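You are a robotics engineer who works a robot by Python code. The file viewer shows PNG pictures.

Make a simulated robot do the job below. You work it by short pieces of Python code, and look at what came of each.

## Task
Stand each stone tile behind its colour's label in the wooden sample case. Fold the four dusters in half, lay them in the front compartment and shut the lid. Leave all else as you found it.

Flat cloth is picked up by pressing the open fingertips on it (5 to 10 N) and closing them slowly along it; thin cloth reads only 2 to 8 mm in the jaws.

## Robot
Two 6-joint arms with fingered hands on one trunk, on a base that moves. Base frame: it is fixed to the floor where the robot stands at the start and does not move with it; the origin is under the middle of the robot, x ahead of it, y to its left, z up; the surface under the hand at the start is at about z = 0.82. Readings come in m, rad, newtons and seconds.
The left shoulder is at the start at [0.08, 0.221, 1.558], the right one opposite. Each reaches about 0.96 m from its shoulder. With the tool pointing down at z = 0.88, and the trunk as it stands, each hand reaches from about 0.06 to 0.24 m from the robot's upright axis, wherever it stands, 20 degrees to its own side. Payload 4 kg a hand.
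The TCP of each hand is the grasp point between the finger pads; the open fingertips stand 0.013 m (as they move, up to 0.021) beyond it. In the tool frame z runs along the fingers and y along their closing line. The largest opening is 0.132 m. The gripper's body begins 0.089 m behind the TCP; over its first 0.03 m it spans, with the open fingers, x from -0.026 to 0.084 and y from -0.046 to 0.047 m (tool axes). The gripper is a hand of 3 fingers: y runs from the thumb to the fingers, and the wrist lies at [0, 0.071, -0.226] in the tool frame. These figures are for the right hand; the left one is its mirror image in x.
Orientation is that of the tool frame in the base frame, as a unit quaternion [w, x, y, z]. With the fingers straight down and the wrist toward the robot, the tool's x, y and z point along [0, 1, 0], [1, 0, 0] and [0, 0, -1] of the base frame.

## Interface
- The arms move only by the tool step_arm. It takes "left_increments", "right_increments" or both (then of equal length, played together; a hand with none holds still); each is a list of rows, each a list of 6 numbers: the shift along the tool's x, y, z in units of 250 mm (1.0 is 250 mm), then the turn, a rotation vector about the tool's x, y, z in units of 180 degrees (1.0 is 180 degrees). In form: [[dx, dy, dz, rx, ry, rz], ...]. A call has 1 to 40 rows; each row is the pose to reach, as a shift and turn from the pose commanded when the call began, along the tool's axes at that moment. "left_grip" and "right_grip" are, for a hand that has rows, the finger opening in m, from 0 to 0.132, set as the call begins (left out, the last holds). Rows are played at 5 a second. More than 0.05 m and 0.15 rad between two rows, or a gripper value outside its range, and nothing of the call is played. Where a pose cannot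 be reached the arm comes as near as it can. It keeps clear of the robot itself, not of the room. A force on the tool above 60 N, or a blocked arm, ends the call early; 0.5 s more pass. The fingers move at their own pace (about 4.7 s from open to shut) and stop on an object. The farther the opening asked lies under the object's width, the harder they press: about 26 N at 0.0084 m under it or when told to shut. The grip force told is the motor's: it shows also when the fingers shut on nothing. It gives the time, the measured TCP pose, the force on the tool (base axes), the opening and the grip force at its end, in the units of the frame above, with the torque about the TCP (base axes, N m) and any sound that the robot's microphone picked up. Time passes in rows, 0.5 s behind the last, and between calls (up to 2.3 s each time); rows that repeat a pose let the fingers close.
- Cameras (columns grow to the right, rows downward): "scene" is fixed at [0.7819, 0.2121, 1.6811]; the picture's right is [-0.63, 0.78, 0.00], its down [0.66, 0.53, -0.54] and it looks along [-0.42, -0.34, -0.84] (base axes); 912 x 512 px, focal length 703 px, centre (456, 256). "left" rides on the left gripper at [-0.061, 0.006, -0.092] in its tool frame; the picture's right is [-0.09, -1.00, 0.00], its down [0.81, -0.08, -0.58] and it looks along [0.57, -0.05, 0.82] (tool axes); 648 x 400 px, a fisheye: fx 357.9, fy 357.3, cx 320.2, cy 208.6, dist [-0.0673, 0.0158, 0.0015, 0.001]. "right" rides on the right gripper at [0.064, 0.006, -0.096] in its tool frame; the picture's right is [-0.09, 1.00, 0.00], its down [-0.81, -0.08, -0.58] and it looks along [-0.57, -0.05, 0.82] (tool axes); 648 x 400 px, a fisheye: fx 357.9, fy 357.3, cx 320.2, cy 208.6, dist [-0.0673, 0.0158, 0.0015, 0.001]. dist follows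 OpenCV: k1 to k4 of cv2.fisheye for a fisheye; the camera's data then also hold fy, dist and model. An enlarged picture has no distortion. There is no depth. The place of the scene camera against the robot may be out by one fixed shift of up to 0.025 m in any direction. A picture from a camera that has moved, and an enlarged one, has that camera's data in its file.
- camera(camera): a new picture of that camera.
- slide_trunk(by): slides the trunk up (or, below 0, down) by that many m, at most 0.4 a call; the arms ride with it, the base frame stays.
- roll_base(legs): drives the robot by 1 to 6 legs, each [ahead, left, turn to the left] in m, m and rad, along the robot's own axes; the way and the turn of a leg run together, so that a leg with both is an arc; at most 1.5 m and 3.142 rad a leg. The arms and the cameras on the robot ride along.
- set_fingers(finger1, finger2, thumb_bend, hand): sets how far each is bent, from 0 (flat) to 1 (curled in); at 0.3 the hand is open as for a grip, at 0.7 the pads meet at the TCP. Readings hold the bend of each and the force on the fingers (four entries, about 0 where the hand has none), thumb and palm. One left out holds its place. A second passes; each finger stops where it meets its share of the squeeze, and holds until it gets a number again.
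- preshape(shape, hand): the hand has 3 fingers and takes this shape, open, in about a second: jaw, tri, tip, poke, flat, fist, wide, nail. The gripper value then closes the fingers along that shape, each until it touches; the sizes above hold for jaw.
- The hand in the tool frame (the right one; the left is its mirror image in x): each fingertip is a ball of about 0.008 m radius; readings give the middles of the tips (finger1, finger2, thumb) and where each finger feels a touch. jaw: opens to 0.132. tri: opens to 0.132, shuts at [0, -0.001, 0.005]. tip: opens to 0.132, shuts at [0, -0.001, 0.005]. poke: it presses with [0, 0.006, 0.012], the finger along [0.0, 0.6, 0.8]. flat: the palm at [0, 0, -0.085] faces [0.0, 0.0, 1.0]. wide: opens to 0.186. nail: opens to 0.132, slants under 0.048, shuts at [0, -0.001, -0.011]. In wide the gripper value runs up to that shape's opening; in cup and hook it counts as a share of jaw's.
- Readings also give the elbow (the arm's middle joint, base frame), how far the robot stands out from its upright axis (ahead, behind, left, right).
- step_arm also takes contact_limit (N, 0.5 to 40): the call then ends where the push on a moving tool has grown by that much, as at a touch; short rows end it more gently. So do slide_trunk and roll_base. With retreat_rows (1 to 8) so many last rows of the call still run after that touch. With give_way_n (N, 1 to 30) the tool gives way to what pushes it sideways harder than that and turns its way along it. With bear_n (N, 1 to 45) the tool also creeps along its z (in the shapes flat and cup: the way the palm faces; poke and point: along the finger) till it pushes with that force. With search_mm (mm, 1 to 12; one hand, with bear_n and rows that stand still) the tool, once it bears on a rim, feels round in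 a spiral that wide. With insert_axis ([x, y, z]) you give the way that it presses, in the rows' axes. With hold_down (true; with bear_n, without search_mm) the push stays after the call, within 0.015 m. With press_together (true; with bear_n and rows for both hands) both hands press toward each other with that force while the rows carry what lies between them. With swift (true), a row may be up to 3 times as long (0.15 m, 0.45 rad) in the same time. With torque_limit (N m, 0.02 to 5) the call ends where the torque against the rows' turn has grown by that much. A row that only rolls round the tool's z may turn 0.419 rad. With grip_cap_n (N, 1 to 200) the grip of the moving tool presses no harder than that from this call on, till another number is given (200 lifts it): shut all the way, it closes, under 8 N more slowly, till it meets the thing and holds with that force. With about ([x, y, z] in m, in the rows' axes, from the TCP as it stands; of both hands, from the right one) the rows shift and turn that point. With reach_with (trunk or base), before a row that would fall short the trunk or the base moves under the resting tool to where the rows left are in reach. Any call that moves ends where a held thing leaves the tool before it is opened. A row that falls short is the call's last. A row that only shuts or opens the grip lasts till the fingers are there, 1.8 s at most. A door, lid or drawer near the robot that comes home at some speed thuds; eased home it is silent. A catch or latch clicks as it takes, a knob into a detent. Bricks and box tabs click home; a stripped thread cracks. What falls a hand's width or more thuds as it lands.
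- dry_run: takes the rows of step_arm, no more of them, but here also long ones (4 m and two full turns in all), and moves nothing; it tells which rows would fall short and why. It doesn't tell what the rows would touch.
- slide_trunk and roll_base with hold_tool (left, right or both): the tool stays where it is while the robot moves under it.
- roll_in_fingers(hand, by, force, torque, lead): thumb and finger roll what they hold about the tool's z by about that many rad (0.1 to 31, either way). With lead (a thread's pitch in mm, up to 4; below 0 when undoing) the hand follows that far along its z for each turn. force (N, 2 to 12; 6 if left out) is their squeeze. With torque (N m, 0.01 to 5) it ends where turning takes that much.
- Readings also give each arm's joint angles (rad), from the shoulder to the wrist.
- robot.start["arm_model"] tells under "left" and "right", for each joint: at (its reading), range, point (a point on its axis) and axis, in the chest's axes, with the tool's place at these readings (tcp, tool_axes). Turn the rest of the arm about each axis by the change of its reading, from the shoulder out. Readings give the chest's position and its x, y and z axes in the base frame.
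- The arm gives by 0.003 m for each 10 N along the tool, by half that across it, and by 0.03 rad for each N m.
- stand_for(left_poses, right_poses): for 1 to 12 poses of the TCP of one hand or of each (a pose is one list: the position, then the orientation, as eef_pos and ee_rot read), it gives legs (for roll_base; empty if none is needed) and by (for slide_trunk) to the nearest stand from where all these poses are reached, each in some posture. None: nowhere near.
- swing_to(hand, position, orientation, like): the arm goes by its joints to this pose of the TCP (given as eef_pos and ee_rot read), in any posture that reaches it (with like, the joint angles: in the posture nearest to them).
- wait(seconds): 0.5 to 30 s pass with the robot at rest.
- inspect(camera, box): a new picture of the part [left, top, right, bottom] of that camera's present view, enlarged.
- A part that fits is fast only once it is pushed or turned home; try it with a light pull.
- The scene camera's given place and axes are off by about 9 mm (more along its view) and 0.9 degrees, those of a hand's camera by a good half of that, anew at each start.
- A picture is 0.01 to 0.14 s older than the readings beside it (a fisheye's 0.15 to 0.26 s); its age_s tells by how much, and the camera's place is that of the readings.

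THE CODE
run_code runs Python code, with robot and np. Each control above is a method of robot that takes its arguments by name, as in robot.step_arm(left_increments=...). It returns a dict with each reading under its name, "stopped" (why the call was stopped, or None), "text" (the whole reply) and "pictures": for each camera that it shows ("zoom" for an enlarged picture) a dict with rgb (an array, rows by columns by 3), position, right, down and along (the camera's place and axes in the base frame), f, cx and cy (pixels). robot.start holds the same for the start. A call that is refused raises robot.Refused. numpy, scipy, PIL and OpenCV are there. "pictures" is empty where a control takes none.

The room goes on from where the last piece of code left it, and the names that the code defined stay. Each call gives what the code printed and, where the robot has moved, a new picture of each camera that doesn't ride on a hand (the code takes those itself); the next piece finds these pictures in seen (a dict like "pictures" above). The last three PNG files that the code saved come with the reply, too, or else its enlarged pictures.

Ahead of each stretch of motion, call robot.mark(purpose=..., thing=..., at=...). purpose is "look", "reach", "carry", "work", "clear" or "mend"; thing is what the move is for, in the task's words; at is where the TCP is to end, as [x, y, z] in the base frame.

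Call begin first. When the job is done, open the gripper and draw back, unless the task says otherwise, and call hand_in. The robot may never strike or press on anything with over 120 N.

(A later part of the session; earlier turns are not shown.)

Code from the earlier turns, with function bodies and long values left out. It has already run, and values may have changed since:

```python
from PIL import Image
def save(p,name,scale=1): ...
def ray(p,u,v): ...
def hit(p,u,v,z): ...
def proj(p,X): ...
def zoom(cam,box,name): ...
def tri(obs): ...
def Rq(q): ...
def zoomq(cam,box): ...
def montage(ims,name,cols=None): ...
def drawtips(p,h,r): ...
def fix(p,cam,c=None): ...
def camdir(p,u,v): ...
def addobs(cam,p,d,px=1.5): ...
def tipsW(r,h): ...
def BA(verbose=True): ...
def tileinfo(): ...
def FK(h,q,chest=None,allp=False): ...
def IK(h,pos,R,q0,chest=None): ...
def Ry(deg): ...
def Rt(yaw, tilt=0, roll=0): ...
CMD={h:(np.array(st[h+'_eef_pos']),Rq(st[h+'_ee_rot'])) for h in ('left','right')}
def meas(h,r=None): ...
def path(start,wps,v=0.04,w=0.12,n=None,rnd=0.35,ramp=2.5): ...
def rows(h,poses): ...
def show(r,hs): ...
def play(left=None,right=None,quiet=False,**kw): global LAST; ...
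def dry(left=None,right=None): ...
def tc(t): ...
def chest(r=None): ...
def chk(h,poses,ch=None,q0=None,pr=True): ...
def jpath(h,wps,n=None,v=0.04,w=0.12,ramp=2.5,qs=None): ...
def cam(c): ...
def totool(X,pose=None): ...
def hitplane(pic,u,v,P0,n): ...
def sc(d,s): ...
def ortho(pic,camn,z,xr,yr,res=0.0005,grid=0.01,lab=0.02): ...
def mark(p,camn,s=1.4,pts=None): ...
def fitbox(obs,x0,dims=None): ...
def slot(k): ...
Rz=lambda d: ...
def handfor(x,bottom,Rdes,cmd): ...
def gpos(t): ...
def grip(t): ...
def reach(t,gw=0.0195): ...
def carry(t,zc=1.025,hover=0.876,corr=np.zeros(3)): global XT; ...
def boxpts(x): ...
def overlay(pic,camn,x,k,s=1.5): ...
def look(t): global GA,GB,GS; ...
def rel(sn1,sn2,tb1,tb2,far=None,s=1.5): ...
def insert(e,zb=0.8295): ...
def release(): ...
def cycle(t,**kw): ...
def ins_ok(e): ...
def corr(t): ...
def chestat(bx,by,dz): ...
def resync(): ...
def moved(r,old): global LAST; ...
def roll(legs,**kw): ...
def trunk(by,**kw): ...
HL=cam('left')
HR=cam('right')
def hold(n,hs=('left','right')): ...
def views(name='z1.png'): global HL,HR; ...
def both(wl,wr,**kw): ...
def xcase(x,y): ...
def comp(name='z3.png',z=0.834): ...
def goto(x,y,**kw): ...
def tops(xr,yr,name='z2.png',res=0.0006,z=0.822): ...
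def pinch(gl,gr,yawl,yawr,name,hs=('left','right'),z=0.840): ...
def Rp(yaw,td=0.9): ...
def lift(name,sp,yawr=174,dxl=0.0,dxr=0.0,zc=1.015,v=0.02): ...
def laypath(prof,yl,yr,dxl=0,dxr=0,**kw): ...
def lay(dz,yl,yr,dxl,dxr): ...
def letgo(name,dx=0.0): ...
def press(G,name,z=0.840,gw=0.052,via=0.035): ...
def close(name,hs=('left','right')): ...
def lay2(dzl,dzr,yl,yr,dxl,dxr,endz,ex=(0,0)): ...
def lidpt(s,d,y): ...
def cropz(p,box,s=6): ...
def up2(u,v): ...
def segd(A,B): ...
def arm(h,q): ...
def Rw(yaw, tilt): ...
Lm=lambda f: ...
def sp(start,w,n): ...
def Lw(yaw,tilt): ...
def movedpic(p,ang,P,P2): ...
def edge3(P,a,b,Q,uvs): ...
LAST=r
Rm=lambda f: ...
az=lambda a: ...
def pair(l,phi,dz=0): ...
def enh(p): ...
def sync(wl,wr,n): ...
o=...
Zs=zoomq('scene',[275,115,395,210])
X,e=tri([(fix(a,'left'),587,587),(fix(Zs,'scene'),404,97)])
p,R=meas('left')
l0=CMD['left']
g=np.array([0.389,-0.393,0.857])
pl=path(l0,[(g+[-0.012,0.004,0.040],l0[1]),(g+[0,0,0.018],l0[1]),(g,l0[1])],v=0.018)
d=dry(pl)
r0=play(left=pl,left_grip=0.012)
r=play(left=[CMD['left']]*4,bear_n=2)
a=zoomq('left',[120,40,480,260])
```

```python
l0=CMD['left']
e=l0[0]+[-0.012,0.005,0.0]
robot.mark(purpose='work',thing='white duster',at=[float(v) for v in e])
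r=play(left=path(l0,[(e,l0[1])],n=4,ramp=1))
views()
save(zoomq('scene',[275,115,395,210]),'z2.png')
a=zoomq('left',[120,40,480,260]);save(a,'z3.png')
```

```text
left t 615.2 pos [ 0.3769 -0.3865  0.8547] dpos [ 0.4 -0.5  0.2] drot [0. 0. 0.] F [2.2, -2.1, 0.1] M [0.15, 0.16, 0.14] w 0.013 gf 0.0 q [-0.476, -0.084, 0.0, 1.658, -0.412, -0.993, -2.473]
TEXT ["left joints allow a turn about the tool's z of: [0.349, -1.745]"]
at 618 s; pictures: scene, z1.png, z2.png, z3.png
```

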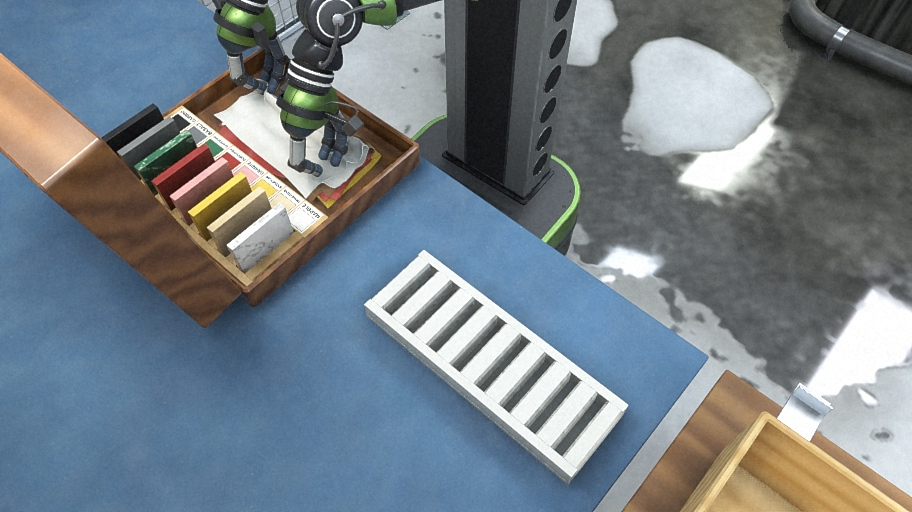

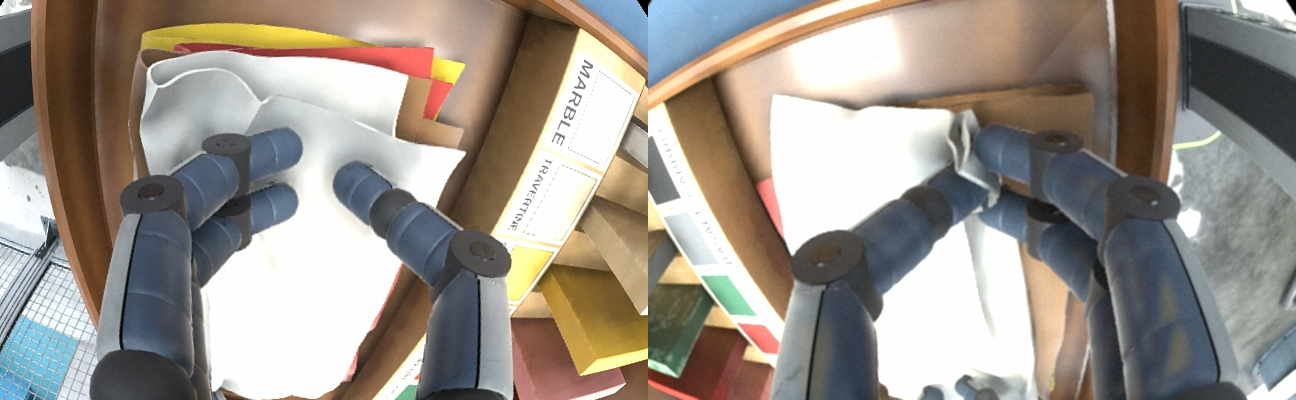

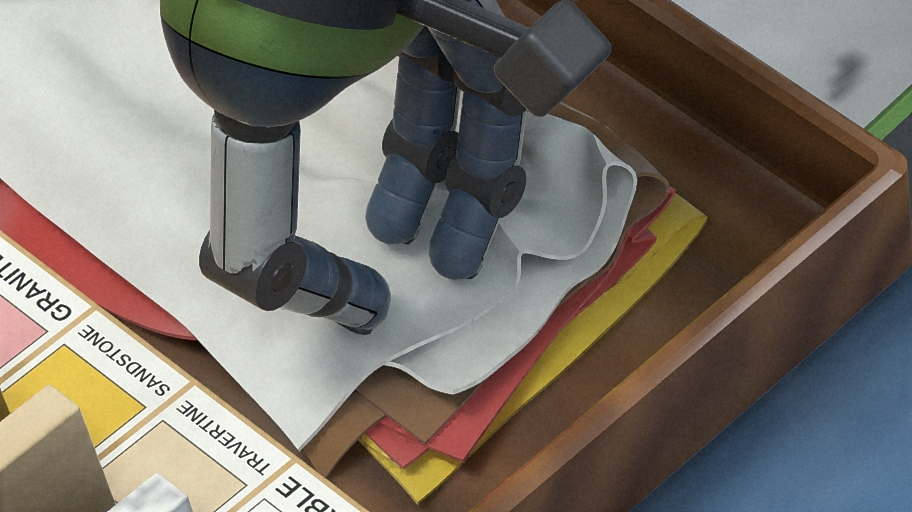

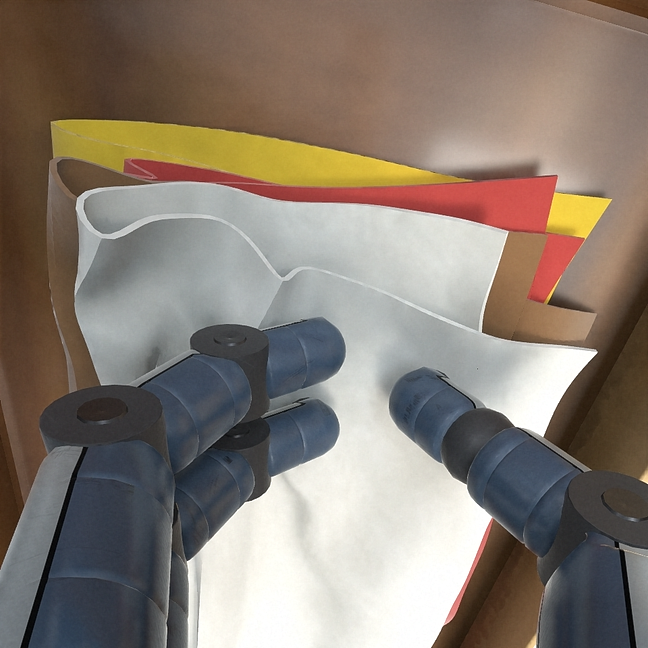

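```python
Zs=zoomq('scene',[275,115,395,210]);A=fix(a,'left');S=fix(Zs,'scene')
print('top',tri([(A,597,350),(S,299,450)]),'bot',tri([(A,506,230),(S,448,394)]))
l0=CMD['left']
e=l0[0]+[-0.019,0.008,0.0004]
robot.mark(purpose='work',thing='white duster',at=[float(v) for v in e])
r=play(left=path(l0,[(e,l0[1])],n=6,ramp=1))
views()
Zs=zoomq('scene',[275,115,395,210]);save(Zs,'z2.png')
a=zoomq('left',[160,40,520,260]);save(a,'z3.png')
```

```text
top (array([ 0.43497468, -0.36840166,  0.84206177]), [0.2, 0.2]) bot (array([ 0.39953836, -0.34297404,  0.85164438]), [0.9, 0.9])
left t 623.1 pos [ 0.3578 -0.378   0.8543] dpos [ 0.3  0.  -0.6] drot [0. 0. 0.] F [2.3, -2.6, -0.3] M [0.23, 0.14, 0.15] w 0.0132 gf 0.1 q [-0.48, -0.138, 0.0, 1.71, -0.415, -0.993, -2.47]
TEXT ["left joints allow a turn about the tool's z of: [0.349, -1.745]"]
at 626 s; pictures: scene, z1.png, z2.png, z3.png
```

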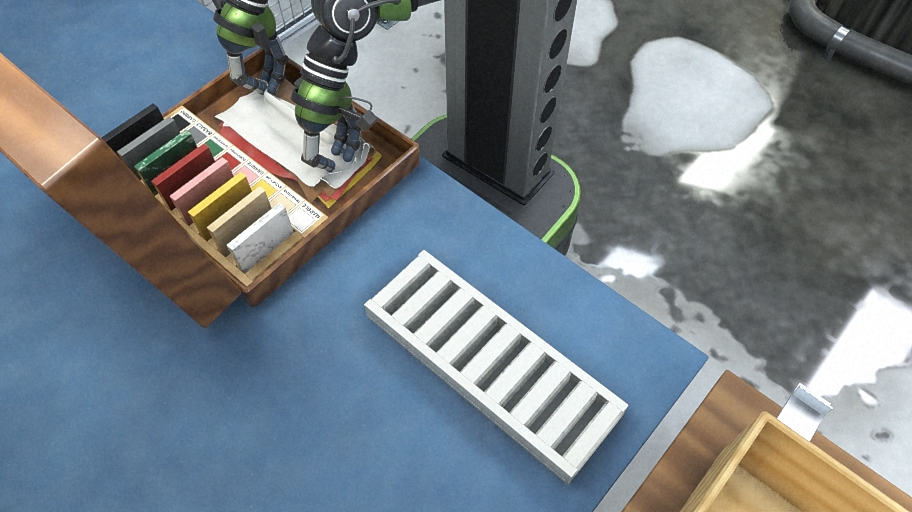

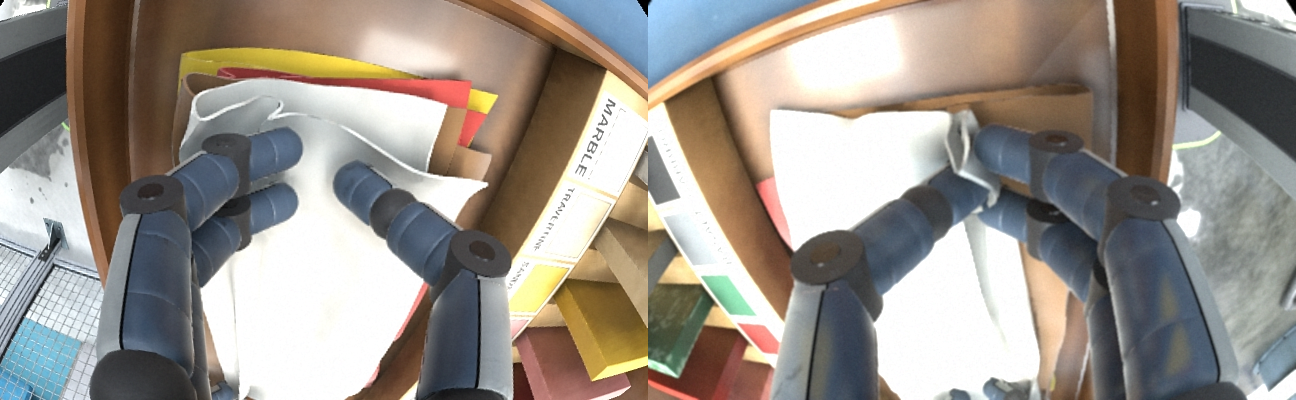

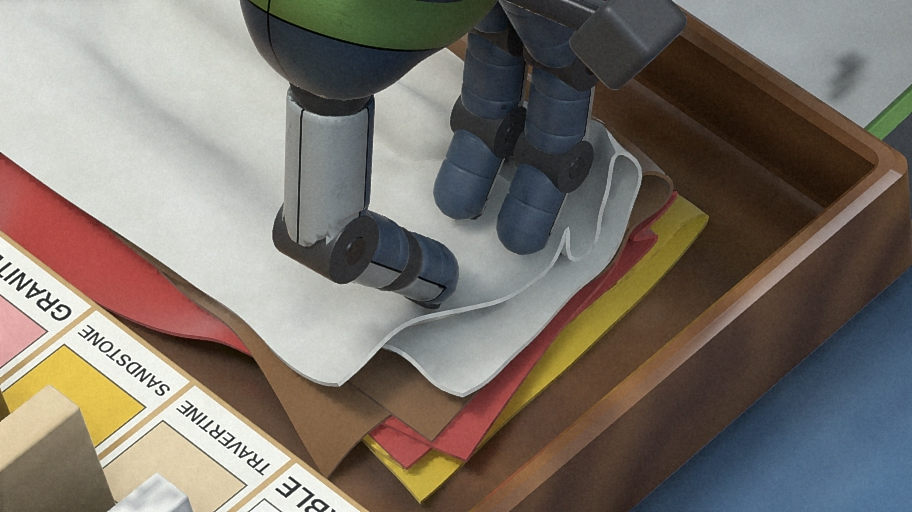

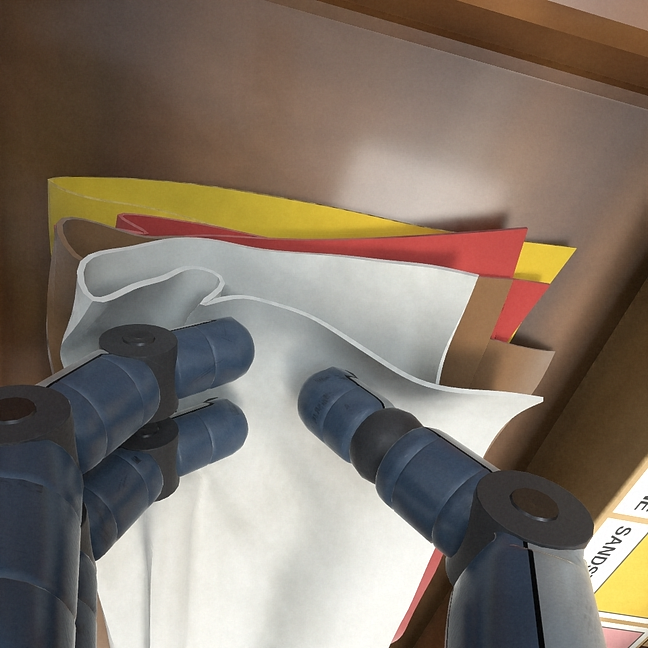

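```python
A=fix(a,'left');S=fix(Zs,'scene')
print('top',tri([(A,542,400),(S,340,386)]),'bot',tri([(A,476,275),(S,462,397)]))
print('loop',tri([(A,92,298),(S,612,158)]),tri([(A,78,268),(S,637,165)]),'pleat',tri([(A,203,303),(S,566,230)]))
print('tan top',tri([(A,508,278),(S,433,443)]),'tan bot',tri([(A,554,351),(S,328,478)]))
b=zoomq('right',[100,70,340,240]);Z2=zoomq('scene',[205,70,305,150]);montage([b,Z2],'z2.png')
comp(z=0.847)
```

```text
top (array([ 0.42010339, -0.36370102,  0.8596985 ]), [0.3, 0.3]) bot (array([ 0.39746503, -0.34110601,  0.85007851]), [0.1, 0.1])
loop (array([ 0.31988437, -0.35301402,  0.87141064]), [0.7, 0.7]) (array([ 0.31613239, -0.34836344,  0.86845914]), [0.0, 0.0]) pleat (array([ 0.33863072, -0.35625013,  0.85538293]), [0.2, 0.2])
tan top (array([ 0.40951393, -0.3425713 ,  0.84053787]), [0.0, 0.0]) tan bot (array([ 0.43363835, -0.36063284,  0.83460291]), [0.1, 0.1])
at 631 s; pictures: z2.png, z3.png
```

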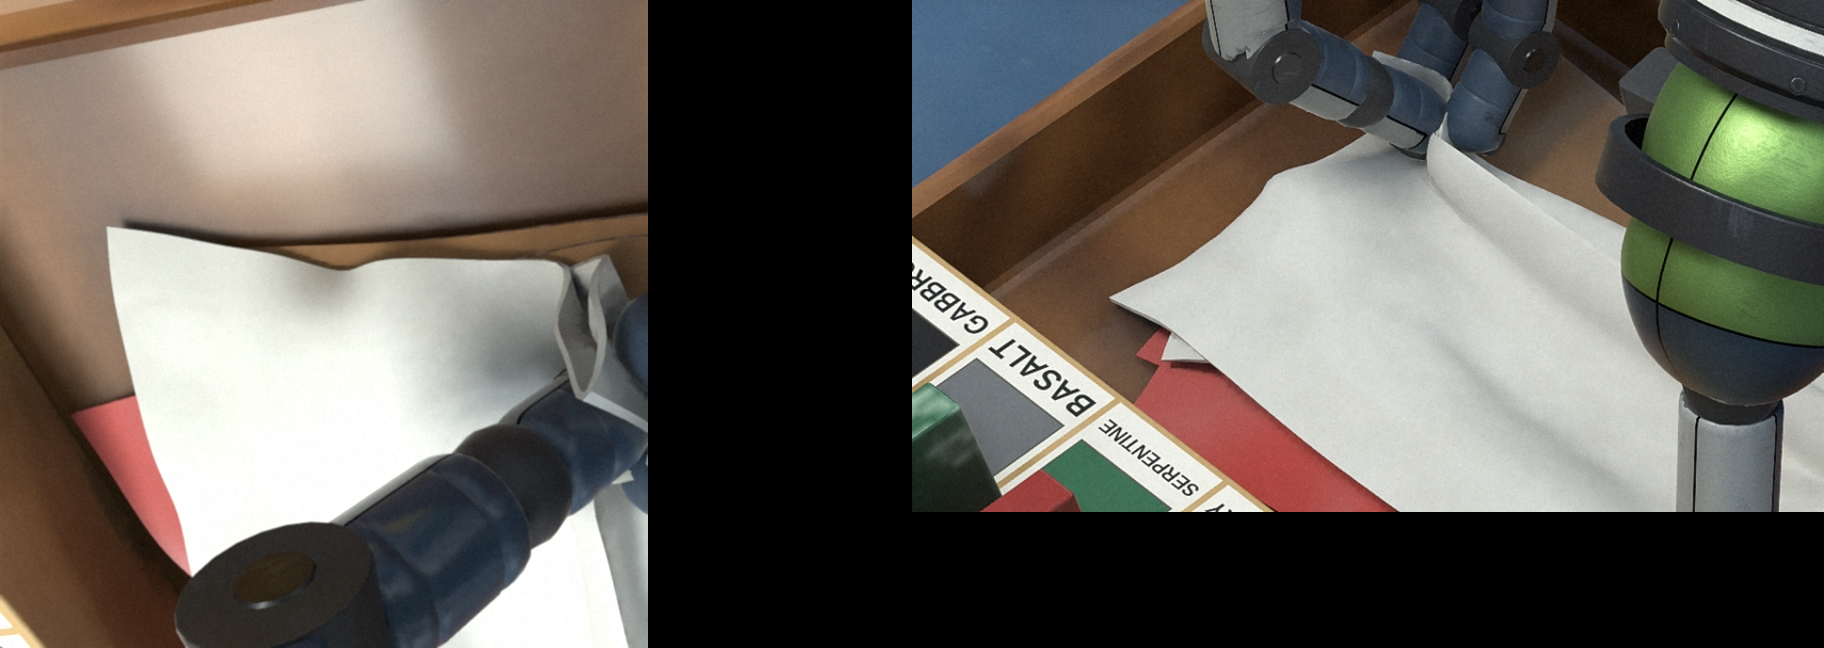

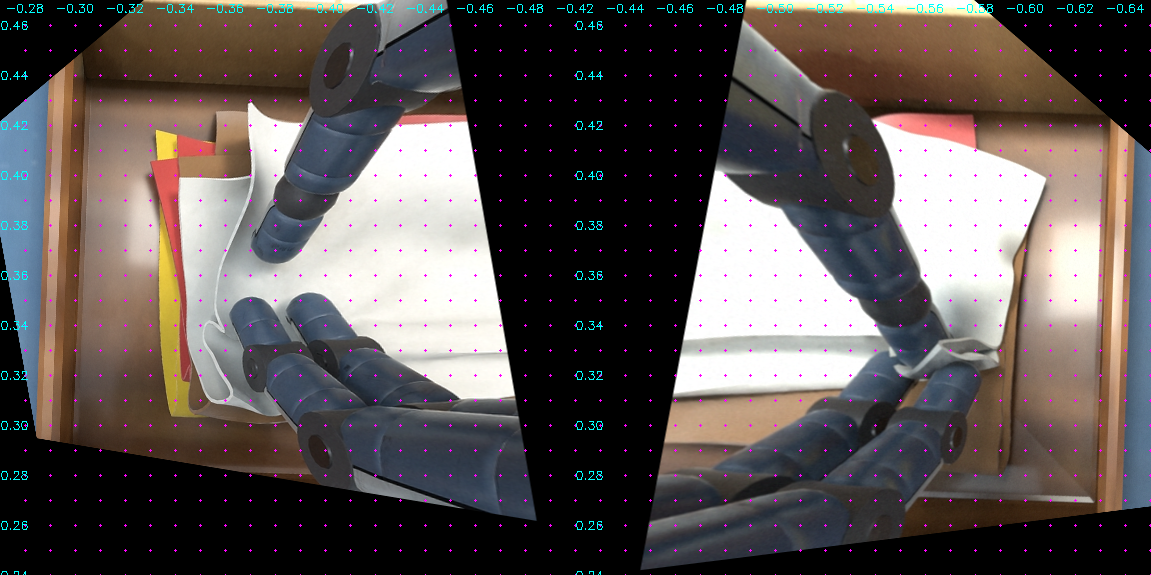

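```python
l0=CMD['left']
g=np.array([0.388,-0.400,0.876])
pl=path(l0,[(l0[0]+[0.0,0,0.016],l0[1]),(g,l0[1])],v=0.014)
robot.mark(purpose='work',thing='white duster',at=[float(v) for v in g])
r=play(left=pl)
views()
Zs=zoomq('scene',[275,115,395,210]);save(Zs,'z2.png')
a=zoomq('left',[120,10,480,230]);save(a,'z3.png')
```

```text
left t 633.5 pos [ 0.3882 -0.3999  0.8758] dpos [ 0.2  0.1 -0.2] drot [0. 0. 0.] F [1.3, -2.0, -0.3] M [0.13, 0.01, 0.14] w 0.0132 gf 0.1 q [-0.496, -0.044, 0.0, 1.679, -0.408, -1.056, -2.48]
TEXT ["left joints allow a turn about the tool's z of: [0.349, -1.571]"]
at 636 s; pictures: scene, z1.png, z2.png, z3.png
```

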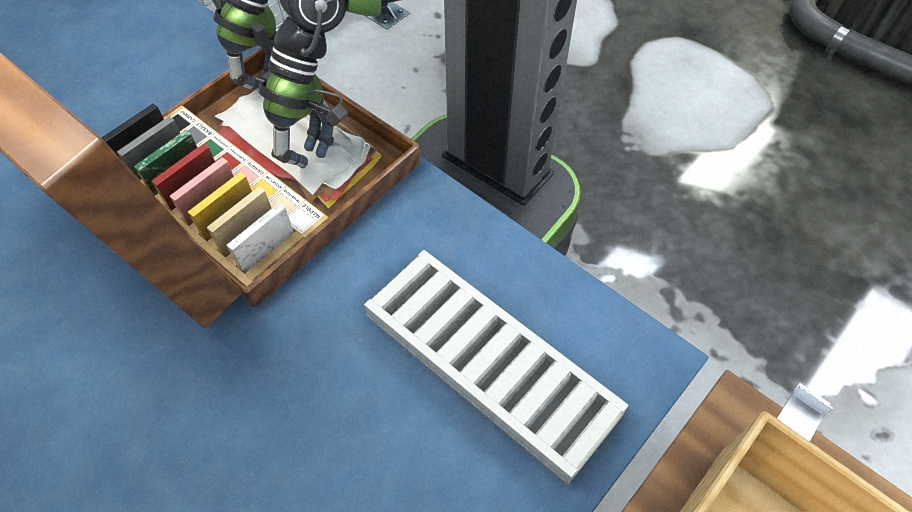

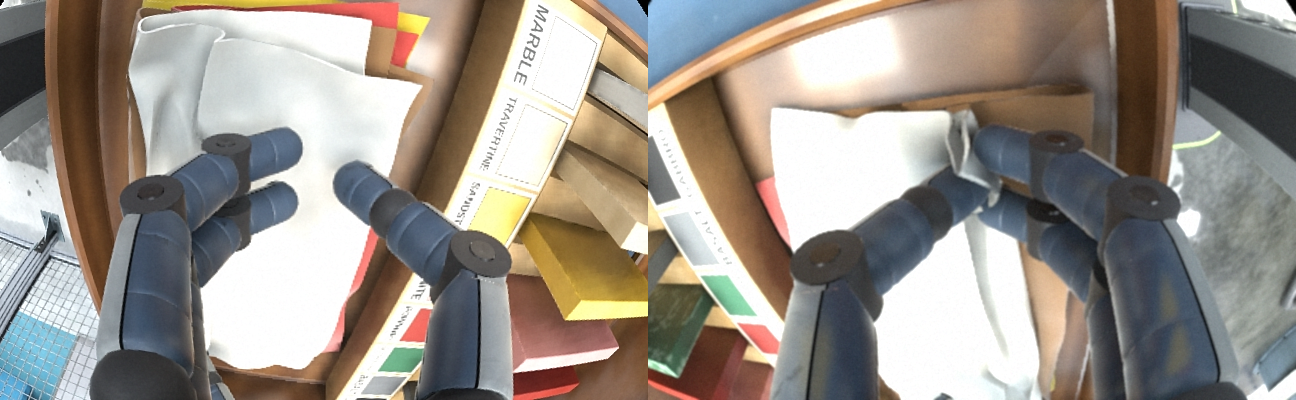

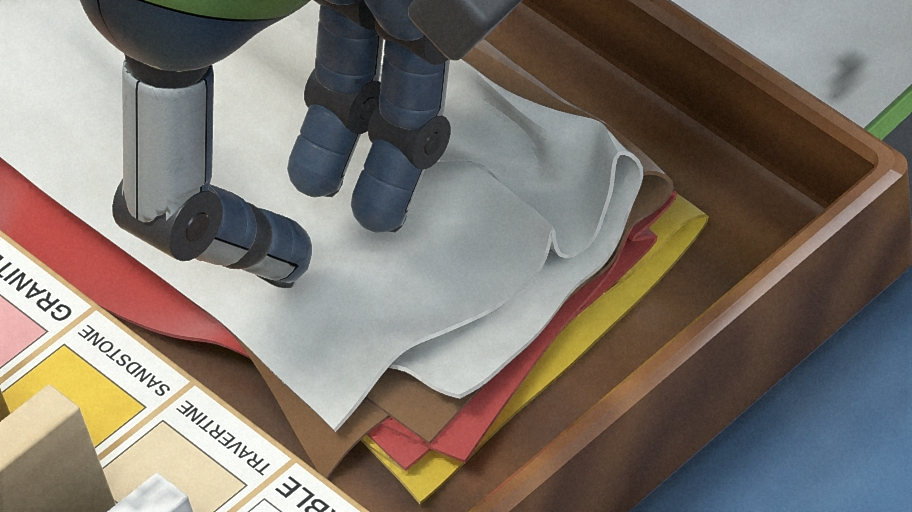

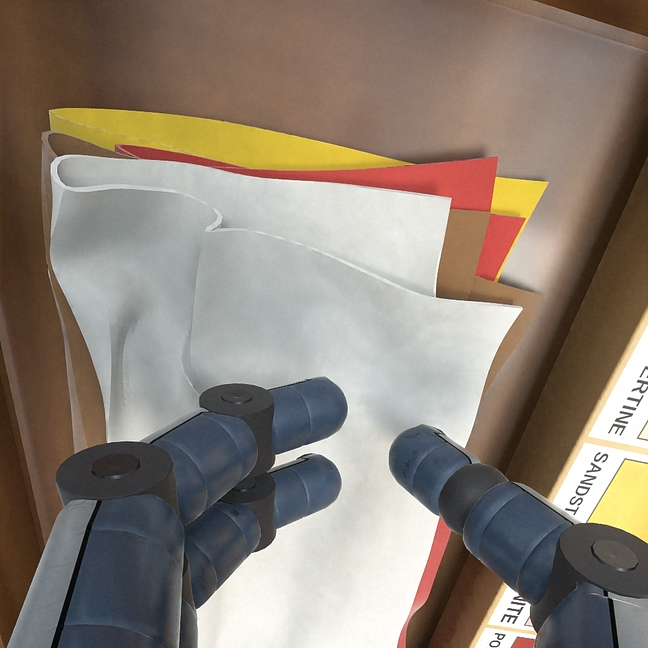

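```python
A=fix(a,'left');S=fix(Zs,'scene')
t=tri([(A,522,307),(S,336,432)]);bt=tri([(A,450,197),(S,458,399)]);print(t,bt,np.linalg.norm((t[0]-bt[0])[:2]))
```

```text
(array([ 0.42594612, -0.36277387,  0.84580864]), [0.2, 0.2]) (array([ 0.39880655, -0.34107932,  0.85061307]), [0.2, 0.2]) 0.034744922137796216
at 636 s; pictures: none, as the robot has not moved
```

```python
l0=CMD['left']
g=np.array([0.388,-0.401,0.8546]);e=g+[-0.021,0.016,0.0]
pl=path(l0,[(g,l0[1])],n=4,ramp=1.5)+path((g,l0[1]),[(e,l0[1])],n=7,ramp=1)
robot.mark(purpose='work',thing='white duster',at=[float(v) for v in e])
r=play(left=pl)
views()
Zs=zoomq('scene',[275,115,395,210]);save(Zs,'z2.png')
a=zoomq('left',[150,30,510,250]);save(a,'z3.png')
```

```text
left t 639.5 pos [ 0.3673 -0.3852  0.8543] dpos [ 0.3 -0.2 -0.3] drot [0. 0. 0.] F [2.2, -2.5, -0.1] M [0.19, 0.12, 0.13] w 0.0111 gf 0.0 q [-0.485, -0.106, 0.0, 1.681, -0.419, -0.995, -2.463]
TEXT ["left joints allow a turn about the tool's z of: [0.349, -1.745]"]
at 643 s; pictures: scene, z1.png, z2.png, z3.png
```

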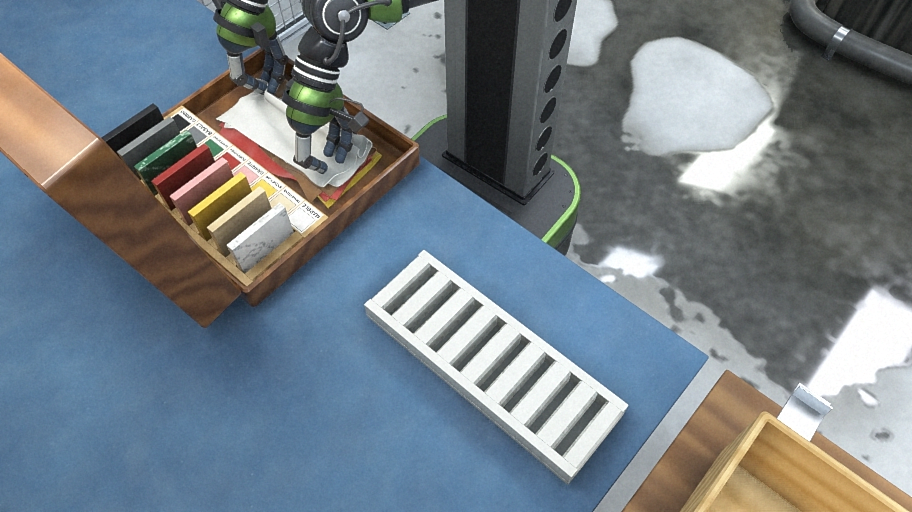

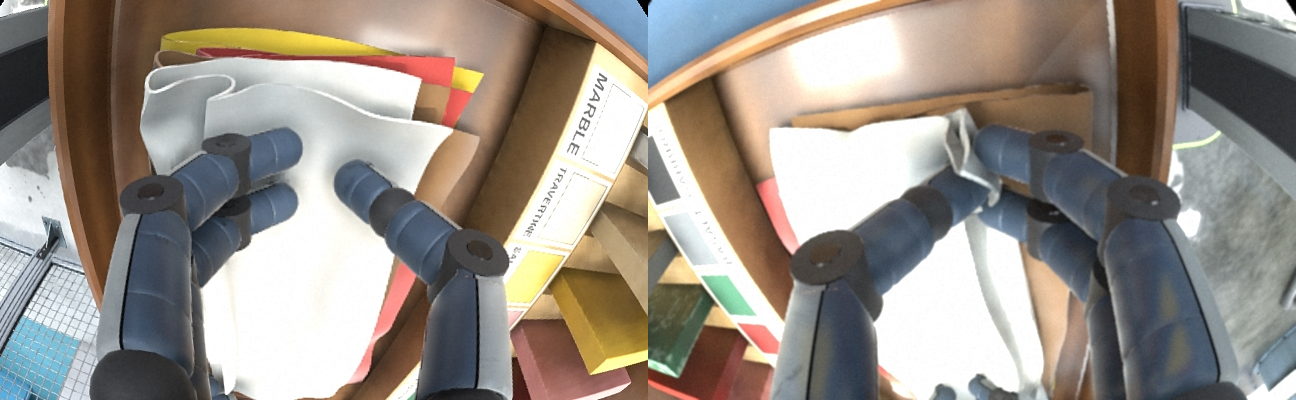

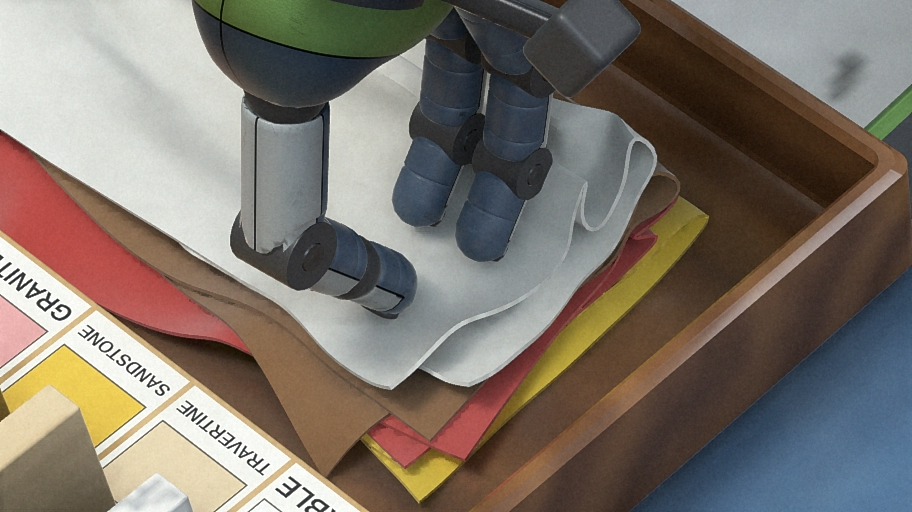

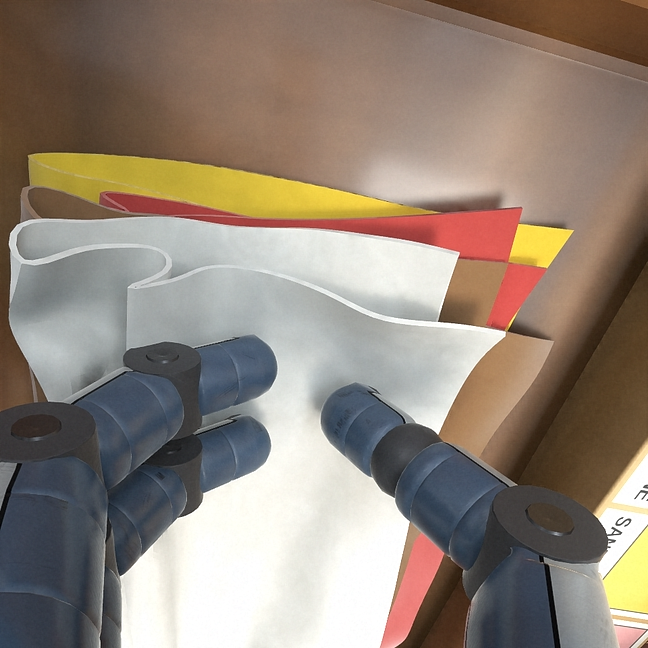

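```python
import os,glob
print(sorted([(round(os.path.getmtime(f)),f) for f in glob.glob('*.png')])[-12:], len(glob.glob('*.png')))
pics={k:v for k,v in globals().items() if isinstance(v,dict) and 'rgb' in v and 'position' in v}
H=np.array([0.69,-0.475,1.215])
for k,v in pics.items():
    try:
        u=np.ravel(proj(v,H));h,w=v['rgb'].shape[:2]
        dep=(H-np.array(v['position']))@np.array(v['along'])
        if dep>0 and 0<u[0]<w and 0<u[1]<h: print(k,np.round(u),np.round(v['position'],3))
    except Exception as ex: print(k,ex)
print(robot.start['pictures'].keys())
print(proj(fix(seen['scene'],'scene'),H))
save(zoomq('scene',[0,20,200,200]),'z1.png')
```

```text
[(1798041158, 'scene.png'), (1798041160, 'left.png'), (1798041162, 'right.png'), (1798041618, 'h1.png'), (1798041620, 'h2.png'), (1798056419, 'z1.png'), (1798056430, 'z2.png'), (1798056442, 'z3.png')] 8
dict_keys(['scene', 'right', 'left'])
[[-42.79748132  67.26699865]]
at 645 s; pictures: z1.png
```

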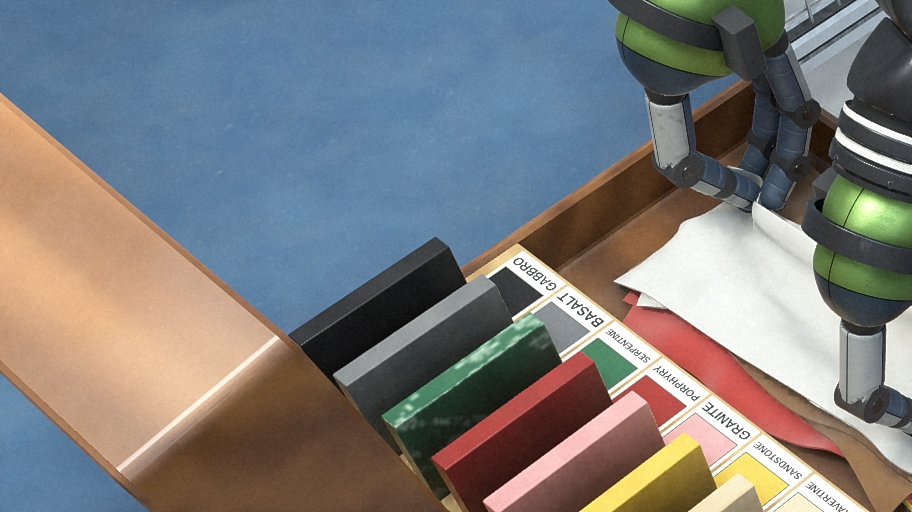

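```python
ch=chest()
ql=np.array(LAST['left_joint angles']);qr=np.array(LAST['right_joint angles'])
for p,R,n in [((0.30,-0.15,1.0),Ry(195),'195'),((0.30,-0.15,1.0),Ry(205),'205'),((0.28,-0.17,1.0),Ry(200),'200'),((0.28,-0.13,1.02),Ry(215),'215')]:
    q,e=IK('left',np.array(p),R,ql,ch);print('L',p,n,q.round(2),round(e,4),[x.round(2).tolist() for x in arm('left',q)])
for p,y,t in [((0.55,-0.49,1.27),174,15),((0.55,-0.49,1.27),170,10),((0.69,-0.475,1.235),180,0),((0.69,-0.475,1.235),180,15),((0.6,-0.475,1.235),180,15),((0.40,-0.47,1.17),180,30),((0.28,-0.468,1.04),180,45),((0.245,-0.467,0.905),180,60)]:
    q,e=IK('right',np.array(p),Rt(y,t),qr,ch);qr=q;print('R',p,y,t,q.round(2),round(e,4),[x.round(2).tolist() for x in arm('right',q)])
```

```text
L (0.3, -0.15, 1.0) 195 [ 0.19 -0.32  0.    2.29 -0.11 -1.27 -3.02] 0.0168 [[-0.01, -0.24, 1.49], [-0.09, -0.25, 1.13], [0.23, -0.19, 1.22], [0.3, -0.16, 1.12]]
L (0.3, -0.15, 1.0) 205 [ 0.21 -0.31  0.    2.28 -0.14 -1.29 -2.94] 0.0 [[-0.01, -0.24, 1.49], [-0.09, -0.25, 1.13], [0.24, -0.18, 1.23], [0.3, -0.15, 1.12]]
L (0.28, -0.17, 1.0) 200 [ 0.17 -0.38  0.    2.34 -0.11 -1.27 -2.98] 0.0 [[-0.01, -0.24, 1.49], [-0.11, -0.25, 1.13], [0.21, -0.19, 1.23], [0.28, -0.17, 1.12]]
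L (0.28, -0.13, 1.02) 215 [ 0.26 -0.32  0.    2.35 -0.22 -1.37 -2.83] 0.0 [[-0.01, -0.24, 1.49], [-0.09, -0.26, 1.13], [0.22, -0.17, 1.25], [0.28, -0.13, 1.14]]
R (0.55, -0.49, 1.27) 174 15 [-0.42  0.61  0.    1.93 -0.41 -1.64 -2.83] 0.0 [[-0.01, -0.68, 1.49], [0.22, -0.58, 1.21], [0.42, -0.48, 1.47], [0.52, -0.49, 1.39]]
R (0.55, -0.49, 1.27) 170 10 [-0.41  0.66  0.    1.86 -0.43 -1.72 -2.78] 0.0 [[-0.01, -0.68, 1.49], [0.23, -0.57, 1.22], [0.44, -0.48, 1.48], [0.53, -0.49, 1.39]]
R (0.69, -0.475, 1.235) 180 0 [-0.3   1.02  0.    1.05 -0.2  -1.4  -2.86] 0.0 [[-0.01, -0.68, 1.49], [0.32, -0.57, 1.33], [0.62, -0.47, 1.46], [0.69, -0.48, 1.36]]
R (0.69, -0.475, 1.235) 180 15 [-0.33  0.83  0.    1.35 -0.29 -1.26 -2.85] 0.0 [[-0.01, -0.68, 1.49], [0.28, -0.58, 1.27], [0.56, -0.47, 1.43], [0.66, -0.48, 1.35]]
R (0.6, -0.475, 1.235) 180 15 [-0.39  0.64  0.    1.73 -0.33 -1.45 -2.86] 0.0 [[-0.01, -0.68, 1.49], [0.23, -0.58, 1.22], [0.47, -0.47, 1.43], [0.57, -0.48, 1.35]]
R (0.4, -0.47, 1.17) 180 30 [-0.72  0.    0.    2.34 -0.71 -1.3  -2.62] 0.0 [[-0.01, -0.68, 1.49], [0.02, -0.65, 1.12], [0.23, -0.47, 1.33], [0.34, -0.47, 1.27]]
R (0.28, -0.468, 1.04) 180 45 [-1.21 -0.43  0.    2.14 -1.42 -1.24 -1.76] 0.0 [[-0.01, -0.68, 1.49], [-0.05, -0.79, 1.14], [0.07, -0.47, 1.15], [0.2, -0.47, 1.12]]
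R (0.245, -0.467, 0.905) 180 60 [-1.47 -0.34  0.    1.5  -1.76 -1.56 -1.15] 0.0 [[-0.01, -0.68, 1.49], [-0.01, -0.76, 1.13], [0.01, -0.47, 0.96], [0.14, -0.47, 0.97]]
at 645 s; pictures: none, as the robot has not moved
```

```python
l0=CMD['left'];r0=CMD['right']
robot.mark(purpose='clear',thing='white duster',at=[float(r0[0][0]+0.03),float(r0[0][1]),0.95])
o=[np.array(v) for v in ([-0.002,0,0.0],[-0.005,0,0.001],[-0.009,0,0.004],[-0.012,0,0.009],[-0.013,0,0.018],[-0.010,0,0.032],[-0.002,0.002,0.05],[0.012,0.005,0.07],[0.026,0.008,0.085])]
ol=[np.array(v) for v in ([0,0,0.003],[0,0,0.009],[0,0,0.018],[0,0,0.03],[-0.001,0.001,0.045],[-0.003,0.004,0.06],[-0.006,0.009,0.075],[-0.009,0.015,0.088],[-0.011,0.02,0.096])]
r=play([(l0[0]+d,l0[1]) for d in ol],[(r0[0]+d,r0[1]) for d in o],right_grip=0.026)
views();Sz=zoomq('scene',[200,55,400,215]);save(Sz,'z2.png')
a=zoomq('left',[190,0,440,140]);b=zoomq('right',[210,0,460,140]);montage([a,b],'z3.png')
```

```text
left t 648.2 pos [ 0.356  -0.3645  0.9503] dpos [ 0.   0.5 -0.3] drot [0. 0. 0.] F [1.7, -2.4, -0.9] M [0.21, 0.06, 0.13] w 0.0111 gf 0.0 q [-0.445, -0.152, 0.0, 2.004, -0.344, -1.239, -2.618]
right t 648.2 pos [ 0.349  -0.5602  0.9504] dpos [-1.   1.8  0.4] drot [-0.2  0.   0. ] F [0.0, -0.6, -0.3] M [0.08, -0.04, 0.01] w 0.0267 gf 0.1 q [-0.405, -0.192, 0.0, 2.04, -0.34, -1.236, -2.615]
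TEXT ["left joints allow a turn about the tool's z of: [0.175, -1.222]", "right joints allow a turn about the tool's z of: [1.222, -0.175]"]
at 648 s; pictures: scene, z1.png, z2.png, z3.png
```

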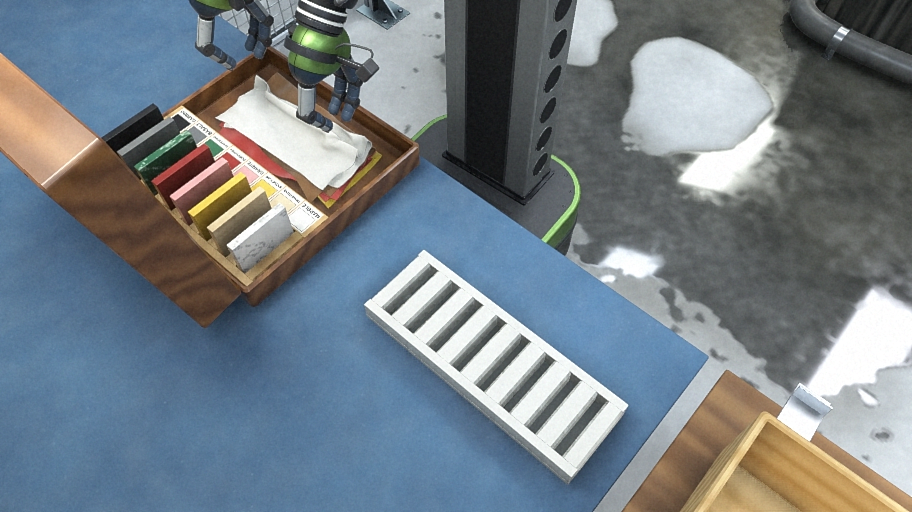

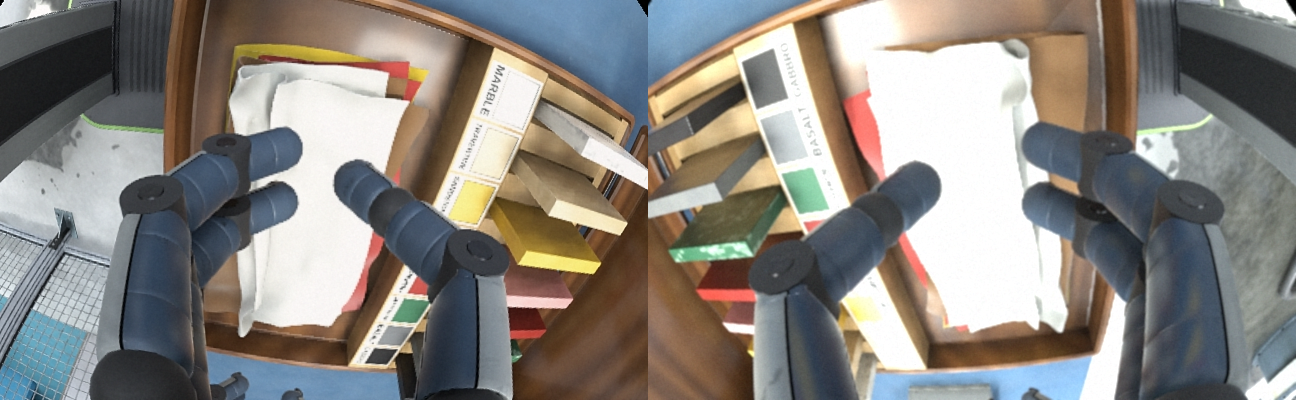

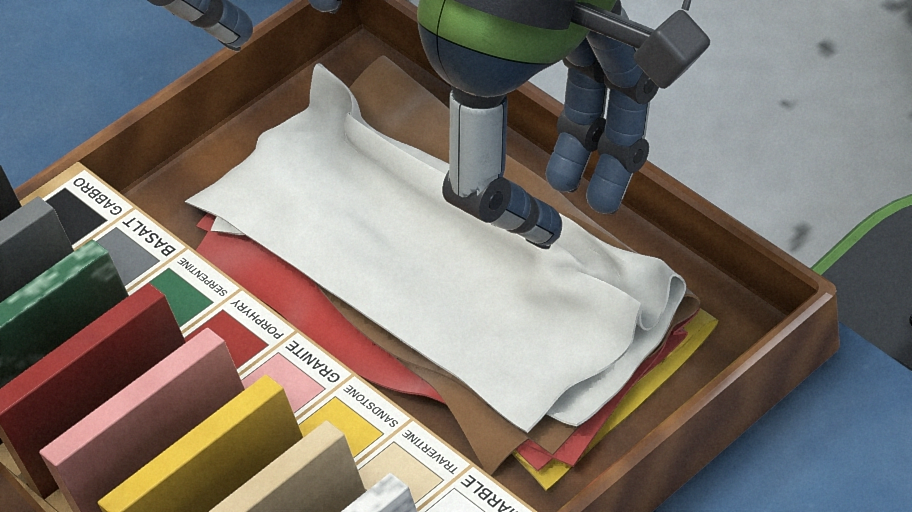

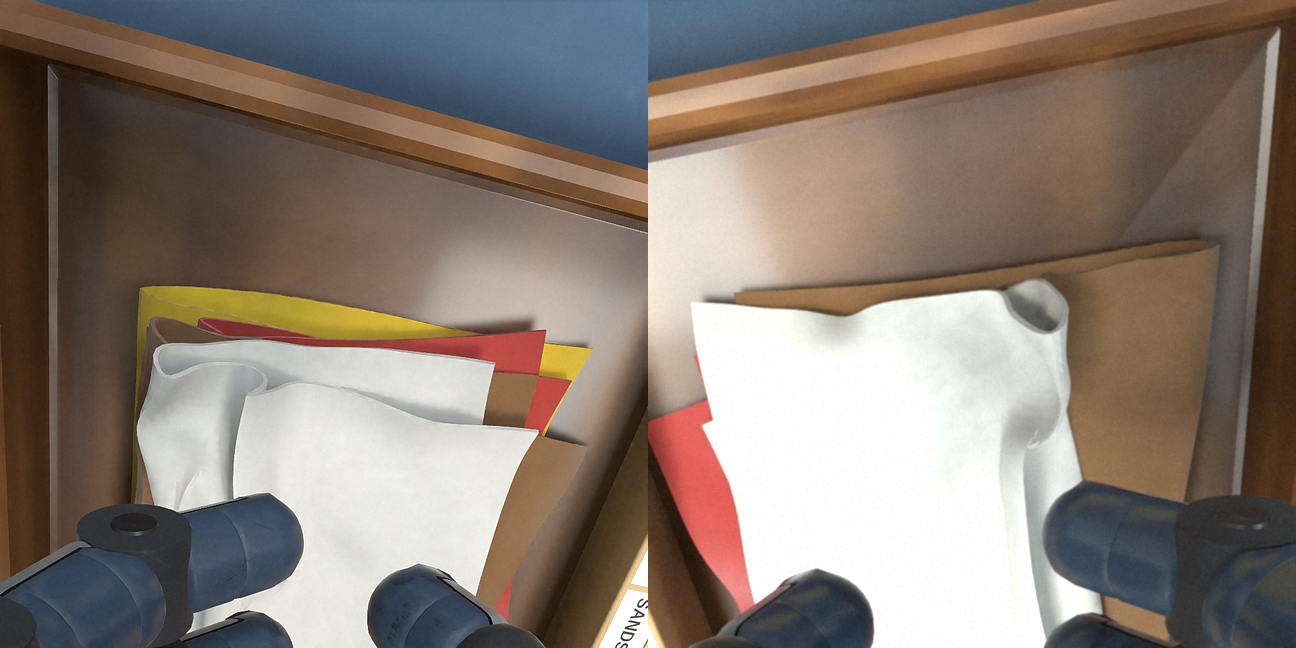

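```python
A=fix(a,'left');B=fix(b,'right');S=fix(Sz,'scene')
def pr_(n,o): 
    X,e=tri(o);print(n,X.round(3),e);return X
t=pr_('L top',[(A,538,430),(S,529,434)]);u=pr_('L bot',[(A,494,363),(S,583,427)]);print(np.linalg.norm(t-u))
t=pr_('R top',[(B,692-648,303),(S,186,202)]);u=pr_('R bot',[(B,703-648,426),(S,211,231)]);print(np.linalg.norm(t-u))
pr_('R loop',[(B,1048-648,332),(S,319,65)]);pr_('L loop',[(A,163,376),(S,673,275)]);pr_('pleat',[(A,246,394),(S,640,303)])
Image.fromarray(np.hstack([ortho(HL,'left',0.845,(0.24,0.47),(-0.65,-0.27),res=0.0006,grid=0.02,lab=0.04),ortho(HR,'right',0.845,(0.24,0.47),(-0.65,-0.27),res=0.0006,grid=0.02,lab=0.04)])).save('z3.png')
```

```text
L top [ 0.413 -0.354  0.851] [0.1, 0.1]
L bot [ 0.395 -0.338  0.851] [0.9, 0.9]
0.024006977426940832
R top [ 0.409 -0.601  0.839] [0.3, 0.3]
R bot [ 0.417 -0.571  0.843] [0.5, 0.5]
0.030385841059365676
R loop [ 0.324 -0.584  0.877] [0.5, 0.5]
L loop [ 0.313 -0.351  0.874] [0.5, 0.5]
pleat [ 0.333 -0.354  0.87 ] [1.1, 1.1]
at 648 s; pictures: z3.png
```

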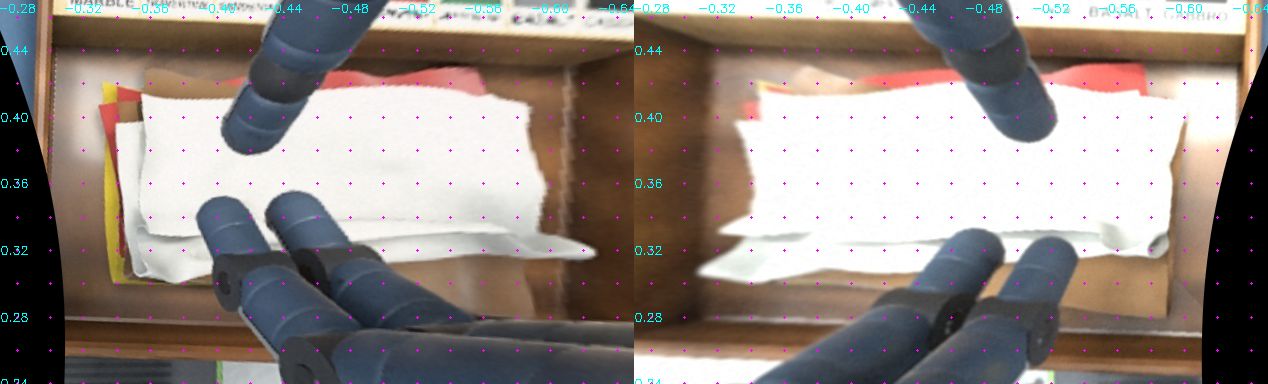

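```python
wl=[(np.array([0.335,-0.31,0.995]),Ry(186)),(np.array([0.28,-0.15,1.02]),Ry(208))]
wr=[(np.array([0.39,-0.545,1.06]),Rt(175,2)),(np.array([0.47,-0.52,1.21]),Rt(176,8)),(np.array([0.57,-0.49,1.275]),Rt(177,15))]
n=17
pl=sp(CMD['left'],wl,n);pr=sp(CMD['right'],wr,n)
d=dry(pl,pr);assert 'every row is in reach' in d['text']
robot.mark(purpose='reach',thing='lid',at=[0.69,-0.475,1.235])
r=play(pl,pr,right_grip=0.07,left_grip=0.05)
views()
b=zoomq('right',[0,60,330,360]);save(b,'z2.png')
```

```text
every row is in reach
left fingertips at the last pose, as now bent (base frame): [[0.262, -0.146, 1.014], [0.273, -0.167, 1.014], [0.293, -0.143, 1.014]]
right fingertips at the last pose, as now bent (base frame): [[0.549, -0.498, 1.265], [0.551, -0.474, 1.265], [0.592, -0.488, 1.277]]
left t 652.6 pos [ 0.28   -0.149   1.0196] dpos [ 0.   1.  -0.4] drot [ 0.   0.3 -0. ] F [1.9, -2.6, -0.2] M [0.25, 0.11, 0.15] w 0.0502 gf 0.0 q [0.222, -0.358, 0.0, 2.384, -0.169, -1.349, -2.906]
right t 652.6 pos [ 0.5691 -0.4863  1.2756] dpos [-0.9  3.7  0.6] drot [ 0.   0.1 -0.1] F [0.1, 0.1, -0.5] M [-0.03, -0.04, -0.05] w 0.0694 gf 0.1 q [-0.403, 0.644, 0.0, 1.888, -0.368, -1.62, -2.869]
TEXT ["left joints allow a turn about the tool's z of: [0.0, -1.222]", "right joints allow a turn about the tool's z of: [1.047, -0.175]"]
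at 653 s; pictures: scene, z1.png, z2.png
```

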